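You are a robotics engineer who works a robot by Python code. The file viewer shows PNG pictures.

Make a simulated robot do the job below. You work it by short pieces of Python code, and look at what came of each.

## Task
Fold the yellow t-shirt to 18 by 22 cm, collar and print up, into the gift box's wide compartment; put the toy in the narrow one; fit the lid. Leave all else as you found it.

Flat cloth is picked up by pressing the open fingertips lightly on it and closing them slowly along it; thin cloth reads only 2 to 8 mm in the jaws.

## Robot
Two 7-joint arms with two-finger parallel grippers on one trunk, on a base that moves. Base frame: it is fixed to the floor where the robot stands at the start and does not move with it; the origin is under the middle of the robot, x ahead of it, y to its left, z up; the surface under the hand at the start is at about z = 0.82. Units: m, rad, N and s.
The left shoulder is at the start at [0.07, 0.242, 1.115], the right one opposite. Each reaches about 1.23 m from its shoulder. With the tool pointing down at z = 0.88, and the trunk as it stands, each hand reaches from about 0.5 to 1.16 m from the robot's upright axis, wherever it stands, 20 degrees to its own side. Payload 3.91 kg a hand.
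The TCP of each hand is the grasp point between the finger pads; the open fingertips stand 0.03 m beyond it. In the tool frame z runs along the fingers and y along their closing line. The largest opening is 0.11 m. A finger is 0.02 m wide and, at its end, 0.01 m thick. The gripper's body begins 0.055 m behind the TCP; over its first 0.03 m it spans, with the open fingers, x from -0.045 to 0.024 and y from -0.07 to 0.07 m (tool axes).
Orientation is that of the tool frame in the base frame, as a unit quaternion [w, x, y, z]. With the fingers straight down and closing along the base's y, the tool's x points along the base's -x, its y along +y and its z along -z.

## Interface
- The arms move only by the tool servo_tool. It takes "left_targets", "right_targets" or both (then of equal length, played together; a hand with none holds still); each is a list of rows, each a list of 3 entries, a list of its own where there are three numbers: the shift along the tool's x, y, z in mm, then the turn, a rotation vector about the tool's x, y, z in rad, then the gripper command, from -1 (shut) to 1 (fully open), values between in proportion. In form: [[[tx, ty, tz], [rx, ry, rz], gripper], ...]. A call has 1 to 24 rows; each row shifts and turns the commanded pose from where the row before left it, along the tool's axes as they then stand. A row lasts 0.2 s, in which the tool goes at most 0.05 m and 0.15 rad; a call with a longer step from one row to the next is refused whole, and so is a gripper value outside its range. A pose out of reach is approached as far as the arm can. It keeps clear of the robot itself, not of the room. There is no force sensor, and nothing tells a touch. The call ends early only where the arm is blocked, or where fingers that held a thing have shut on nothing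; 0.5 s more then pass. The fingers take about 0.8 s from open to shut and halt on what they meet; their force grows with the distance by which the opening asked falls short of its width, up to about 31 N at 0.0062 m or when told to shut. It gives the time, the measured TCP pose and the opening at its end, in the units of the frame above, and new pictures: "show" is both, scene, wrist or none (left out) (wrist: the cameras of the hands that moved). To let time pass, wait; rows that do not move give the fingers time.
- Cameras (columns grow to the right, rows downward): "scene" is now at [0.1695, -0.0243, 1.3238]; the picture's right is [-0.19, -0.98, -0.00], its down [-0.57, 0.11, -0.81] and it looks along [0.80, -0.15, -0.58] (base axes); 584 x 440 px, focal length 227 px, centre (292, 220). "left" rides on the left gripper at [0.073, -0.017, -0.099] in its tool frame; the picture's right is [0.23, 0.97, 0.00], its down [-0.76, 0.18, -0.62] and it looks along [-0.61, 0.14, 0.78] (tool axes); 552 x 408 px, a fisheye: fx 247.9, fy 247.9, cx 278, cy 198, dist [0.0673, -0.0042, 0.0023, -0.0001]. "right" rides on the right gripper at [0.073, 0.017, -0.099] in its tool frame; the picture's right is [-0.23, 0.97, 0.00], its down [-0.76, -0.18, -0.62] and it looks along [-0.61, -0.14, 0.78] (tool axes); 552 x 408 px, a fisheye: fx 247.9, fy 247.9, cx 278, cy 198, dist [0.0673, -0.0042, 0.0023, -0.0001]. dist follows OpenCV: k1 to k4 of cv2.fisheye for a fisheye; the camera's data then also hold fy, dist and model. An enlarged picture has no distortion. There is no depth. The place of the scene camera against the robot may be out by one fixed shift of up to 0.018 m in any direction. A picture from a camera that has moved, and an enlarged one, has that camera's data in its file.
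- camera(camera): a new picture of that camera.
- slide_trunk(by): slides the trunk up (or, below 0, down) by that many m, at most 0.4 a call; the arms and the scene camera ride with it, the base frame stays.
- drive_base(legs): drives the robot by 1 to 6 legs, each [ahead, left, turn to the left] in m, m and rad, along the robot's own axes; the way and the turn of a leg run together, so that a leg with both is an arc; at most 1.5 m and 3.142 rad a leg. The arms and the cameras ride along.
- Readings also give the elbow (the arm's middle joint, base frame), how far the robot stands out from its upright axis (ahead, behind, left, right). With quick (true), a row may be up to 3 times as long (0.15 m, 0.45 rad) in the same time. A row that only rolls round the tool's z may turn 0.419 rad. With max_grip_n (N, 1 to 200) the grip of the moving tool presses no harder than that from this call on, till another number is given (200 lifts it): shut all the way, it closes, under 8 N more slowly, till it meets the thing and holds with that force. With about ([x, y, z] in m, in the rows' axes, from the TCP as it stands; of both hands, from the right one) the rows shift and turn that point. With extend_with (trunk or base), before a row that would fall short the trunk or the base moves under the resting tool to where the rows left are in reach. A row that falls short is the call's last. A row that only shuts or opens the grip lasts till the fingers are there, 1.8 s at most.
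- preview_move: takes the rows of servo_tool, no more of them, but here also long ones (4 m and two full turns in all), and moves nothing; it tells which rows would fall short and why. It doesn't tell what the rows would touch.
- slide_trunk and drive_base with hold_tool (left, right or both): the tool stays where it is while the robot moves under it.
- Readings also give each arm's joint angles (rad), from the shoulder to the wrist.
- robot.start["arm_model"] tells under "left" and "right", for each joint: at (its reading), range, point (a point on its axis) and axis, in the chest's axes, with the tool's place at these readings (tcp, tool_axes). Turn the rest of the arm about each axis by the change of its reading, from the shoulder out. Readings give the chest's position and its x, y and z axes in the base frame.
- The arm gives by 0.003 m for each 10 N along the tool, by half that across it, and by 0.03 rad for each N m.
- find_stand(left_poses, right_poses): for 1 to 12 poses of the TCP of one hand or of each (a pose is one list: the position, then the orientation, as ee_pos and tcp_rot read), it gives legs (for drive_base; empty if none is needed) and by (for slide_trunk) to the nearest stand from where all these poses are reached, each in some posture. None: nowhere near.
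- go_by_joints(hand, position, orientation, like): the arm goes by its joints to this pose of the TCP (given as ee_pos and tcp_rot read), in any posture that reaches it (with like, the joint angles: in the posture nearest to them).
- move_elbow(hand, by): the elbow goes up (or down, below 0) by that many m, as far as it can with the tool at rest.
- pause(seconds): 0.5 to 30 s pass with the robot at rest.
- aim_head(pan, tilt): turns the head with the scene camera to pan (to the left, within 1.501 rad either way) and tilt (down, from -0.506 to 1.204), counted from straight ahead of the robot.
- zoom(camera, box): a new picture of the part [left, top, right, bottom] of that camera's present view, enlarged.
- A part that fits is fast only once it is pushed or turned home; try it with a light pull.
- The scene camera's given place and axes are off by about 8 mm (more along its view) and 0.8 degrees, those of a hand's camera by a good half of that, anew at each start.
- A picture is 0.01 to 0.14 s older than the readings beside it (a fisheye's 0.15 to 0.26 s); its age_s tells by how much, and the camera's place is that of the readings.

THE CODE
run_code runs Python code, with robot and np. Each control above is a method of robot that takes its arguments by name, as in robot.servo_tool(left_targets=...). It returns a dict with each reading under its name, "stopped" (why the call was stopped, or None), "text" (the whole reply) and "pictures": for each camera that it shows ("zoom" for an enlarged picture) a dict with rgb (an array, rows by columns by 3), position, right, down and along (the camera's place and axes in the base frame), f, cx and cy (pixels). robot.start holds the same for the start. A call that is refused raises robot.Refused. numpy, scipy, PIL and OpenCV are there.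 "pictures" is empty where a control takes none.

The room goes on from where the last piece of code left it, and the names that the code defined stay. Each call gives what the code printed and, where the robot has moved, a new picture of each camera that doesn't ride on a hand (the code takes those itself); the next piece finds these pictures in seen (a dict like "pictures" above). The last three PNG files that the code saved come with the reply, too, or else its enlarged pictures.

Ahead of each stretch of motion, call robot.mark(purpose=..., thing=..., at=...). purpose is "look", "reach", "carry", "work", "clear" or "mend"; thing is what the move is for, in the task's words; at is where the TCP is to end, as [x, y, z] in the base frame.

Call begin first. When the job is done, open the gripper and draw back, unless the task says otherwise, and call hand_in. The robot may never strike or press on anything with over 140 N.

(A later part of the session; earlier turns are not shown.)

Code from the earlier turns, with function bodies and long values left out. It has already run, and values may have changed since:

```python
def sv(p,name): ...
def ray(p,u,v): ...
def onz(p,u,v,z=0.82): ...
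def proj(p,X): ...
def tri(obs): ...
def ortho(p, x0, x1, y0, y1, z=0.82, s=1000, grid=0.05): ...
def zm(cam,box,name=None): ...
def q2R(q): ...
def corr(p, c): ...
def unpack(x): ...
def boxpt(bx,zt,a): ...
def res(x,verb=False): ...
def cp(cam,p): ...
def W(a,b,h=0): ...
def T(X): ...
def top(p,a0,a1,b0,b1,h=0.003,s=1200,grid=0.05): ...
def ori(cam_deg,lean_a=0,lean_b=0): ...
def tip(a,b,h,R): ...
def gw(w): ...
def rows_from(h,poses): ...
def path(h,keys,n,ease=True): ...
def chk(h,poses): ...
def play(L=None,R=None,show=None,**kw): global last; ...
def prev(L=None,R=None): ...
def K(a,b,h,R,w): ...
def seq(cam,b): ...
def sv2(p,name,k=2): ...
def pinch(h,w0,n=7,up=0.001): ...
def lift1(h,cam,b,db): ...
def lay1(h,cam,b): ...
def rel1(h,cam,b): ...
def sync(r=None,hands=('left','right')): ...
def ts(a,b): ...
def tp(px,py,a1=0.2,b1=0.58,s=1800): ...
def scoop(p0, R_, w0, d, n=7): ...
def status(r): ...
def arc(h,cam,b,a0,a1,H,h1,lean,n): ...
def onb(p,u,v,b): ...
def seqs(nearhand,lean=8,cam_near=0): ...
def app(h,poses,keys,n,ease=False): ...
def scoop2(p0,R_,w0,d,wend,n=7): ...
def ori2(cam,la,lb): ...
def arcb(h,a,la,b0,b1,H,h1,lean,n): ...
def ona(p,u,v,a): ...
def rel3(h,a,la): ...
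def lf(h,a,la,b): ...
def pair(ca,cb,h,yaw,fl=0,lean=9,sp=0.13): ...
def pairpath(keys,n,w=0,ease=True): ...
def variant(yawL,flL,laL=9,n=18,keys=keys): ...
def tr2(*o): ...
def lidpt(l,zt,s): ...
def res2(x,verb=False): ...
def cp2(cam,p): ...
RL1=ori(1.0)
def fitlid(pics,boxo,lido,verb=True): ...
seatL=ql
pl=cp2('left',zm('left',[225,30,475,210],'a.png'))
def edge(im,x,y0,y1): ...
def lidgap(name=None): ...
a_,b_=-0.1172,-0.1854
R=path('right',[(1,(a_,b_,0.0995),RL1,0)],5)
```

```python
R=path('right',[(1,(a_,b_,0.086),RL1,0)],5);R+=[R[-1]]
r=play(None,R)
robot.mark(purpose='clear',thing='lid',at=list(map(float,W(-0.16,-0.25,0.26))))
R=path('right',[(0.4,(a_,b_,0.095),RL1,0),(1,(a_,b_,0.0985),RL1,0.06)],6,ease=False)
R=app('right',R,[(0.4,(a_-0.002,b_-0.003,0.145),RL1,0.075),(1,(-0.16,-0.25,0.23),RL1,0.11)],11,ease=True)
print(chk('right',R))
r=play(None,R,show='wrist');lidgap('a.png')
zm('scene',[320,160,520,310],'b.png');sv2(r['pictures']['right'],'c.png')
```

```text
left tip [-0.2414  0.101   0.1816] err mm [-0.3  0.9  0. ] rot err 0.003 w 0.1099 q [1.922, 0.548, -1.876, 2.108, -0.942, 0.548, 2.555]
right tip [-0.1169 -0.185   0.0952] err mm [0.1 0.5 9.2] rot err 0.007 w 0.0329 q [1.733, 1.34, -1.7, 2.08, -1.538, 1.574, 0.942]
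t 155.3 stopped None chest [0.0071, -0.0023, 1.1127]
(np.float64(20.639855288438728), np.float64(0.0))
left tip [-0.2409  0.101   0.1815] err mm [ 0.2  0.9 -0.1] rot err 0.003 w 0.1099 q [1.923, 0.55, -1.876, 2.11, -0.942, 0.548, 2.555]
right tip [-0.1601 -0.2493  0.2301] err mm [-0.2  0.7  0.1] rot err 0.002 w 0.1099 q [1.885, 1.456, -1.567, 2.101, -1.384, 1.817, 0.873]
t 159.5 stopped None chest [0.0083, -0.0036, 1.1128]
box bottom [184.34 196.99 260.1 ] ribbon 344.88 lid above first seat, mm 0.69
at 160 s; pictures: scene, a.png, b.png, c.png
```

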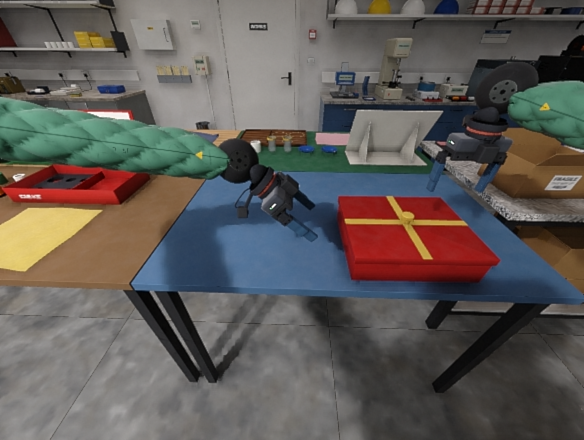

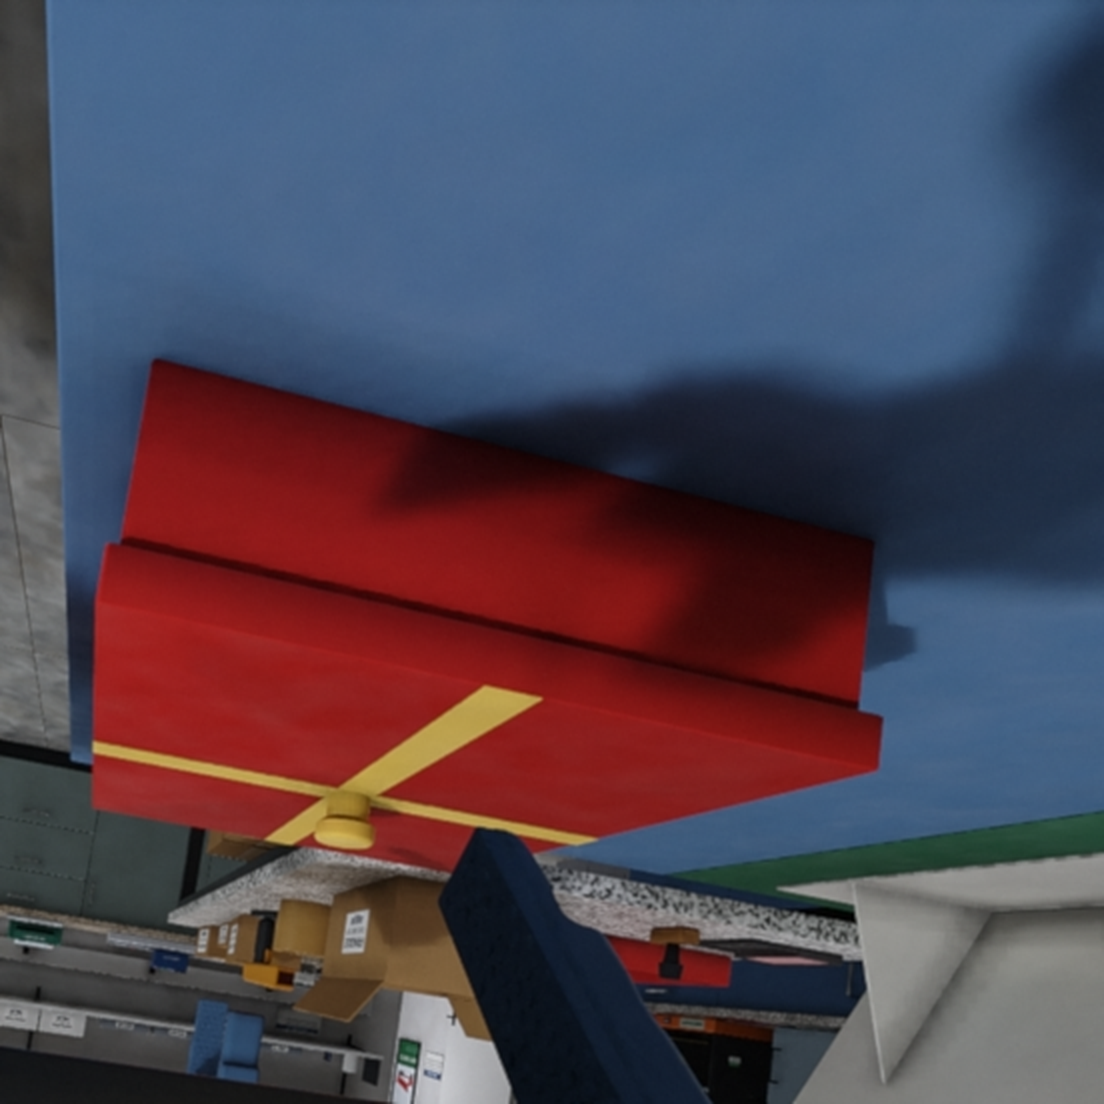

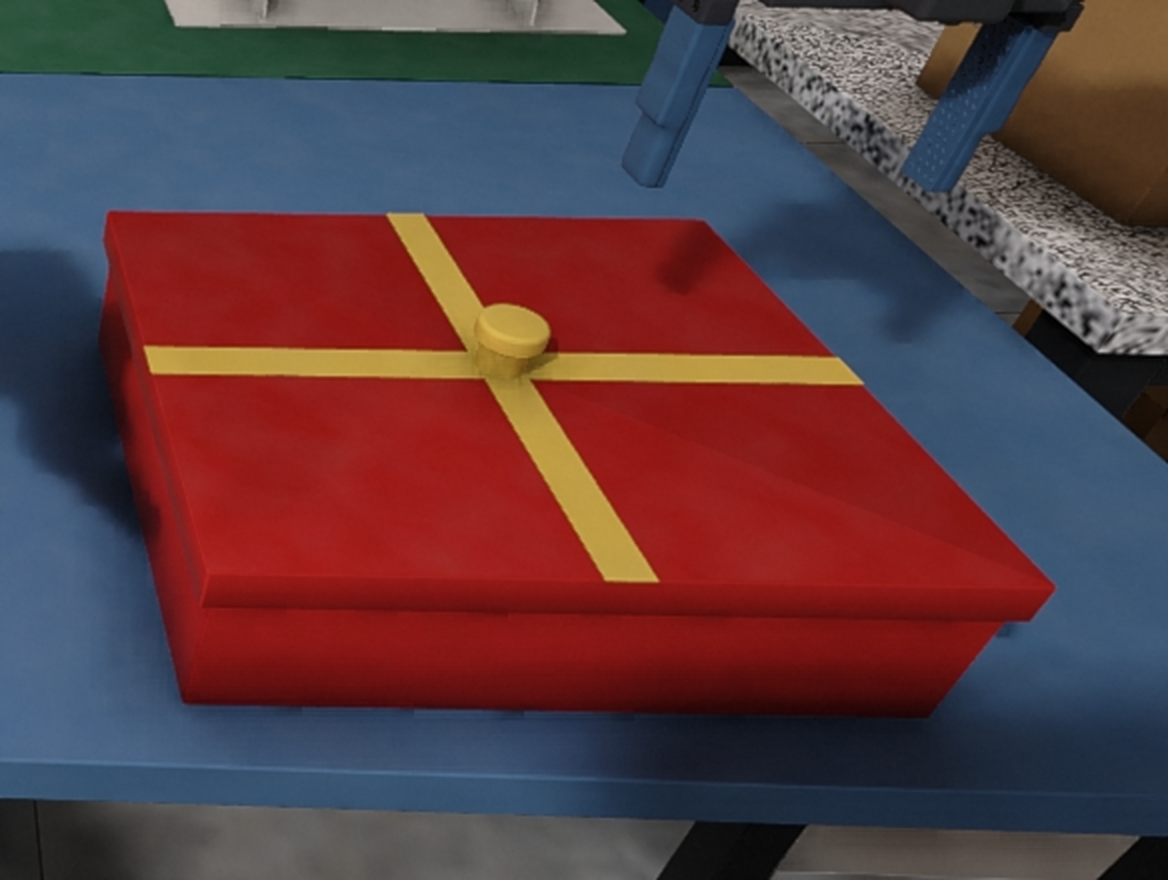

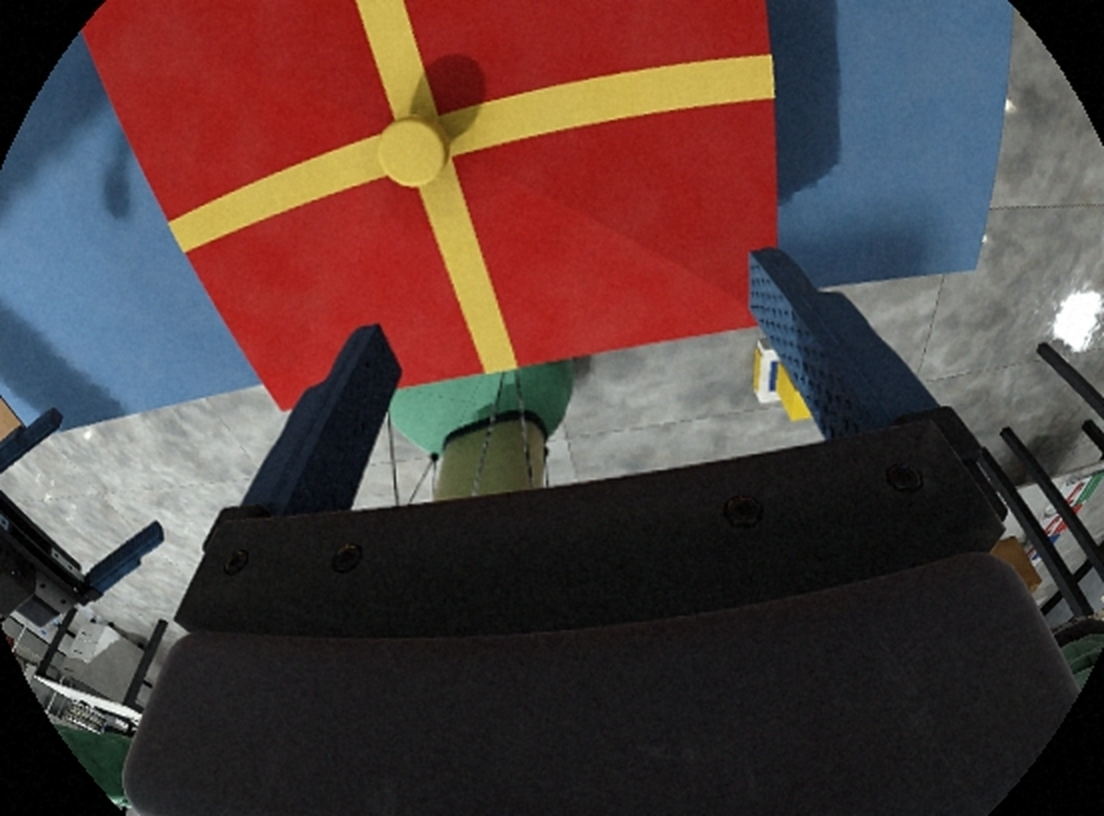

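Request:
hand_in()

```text
Handed in.
```

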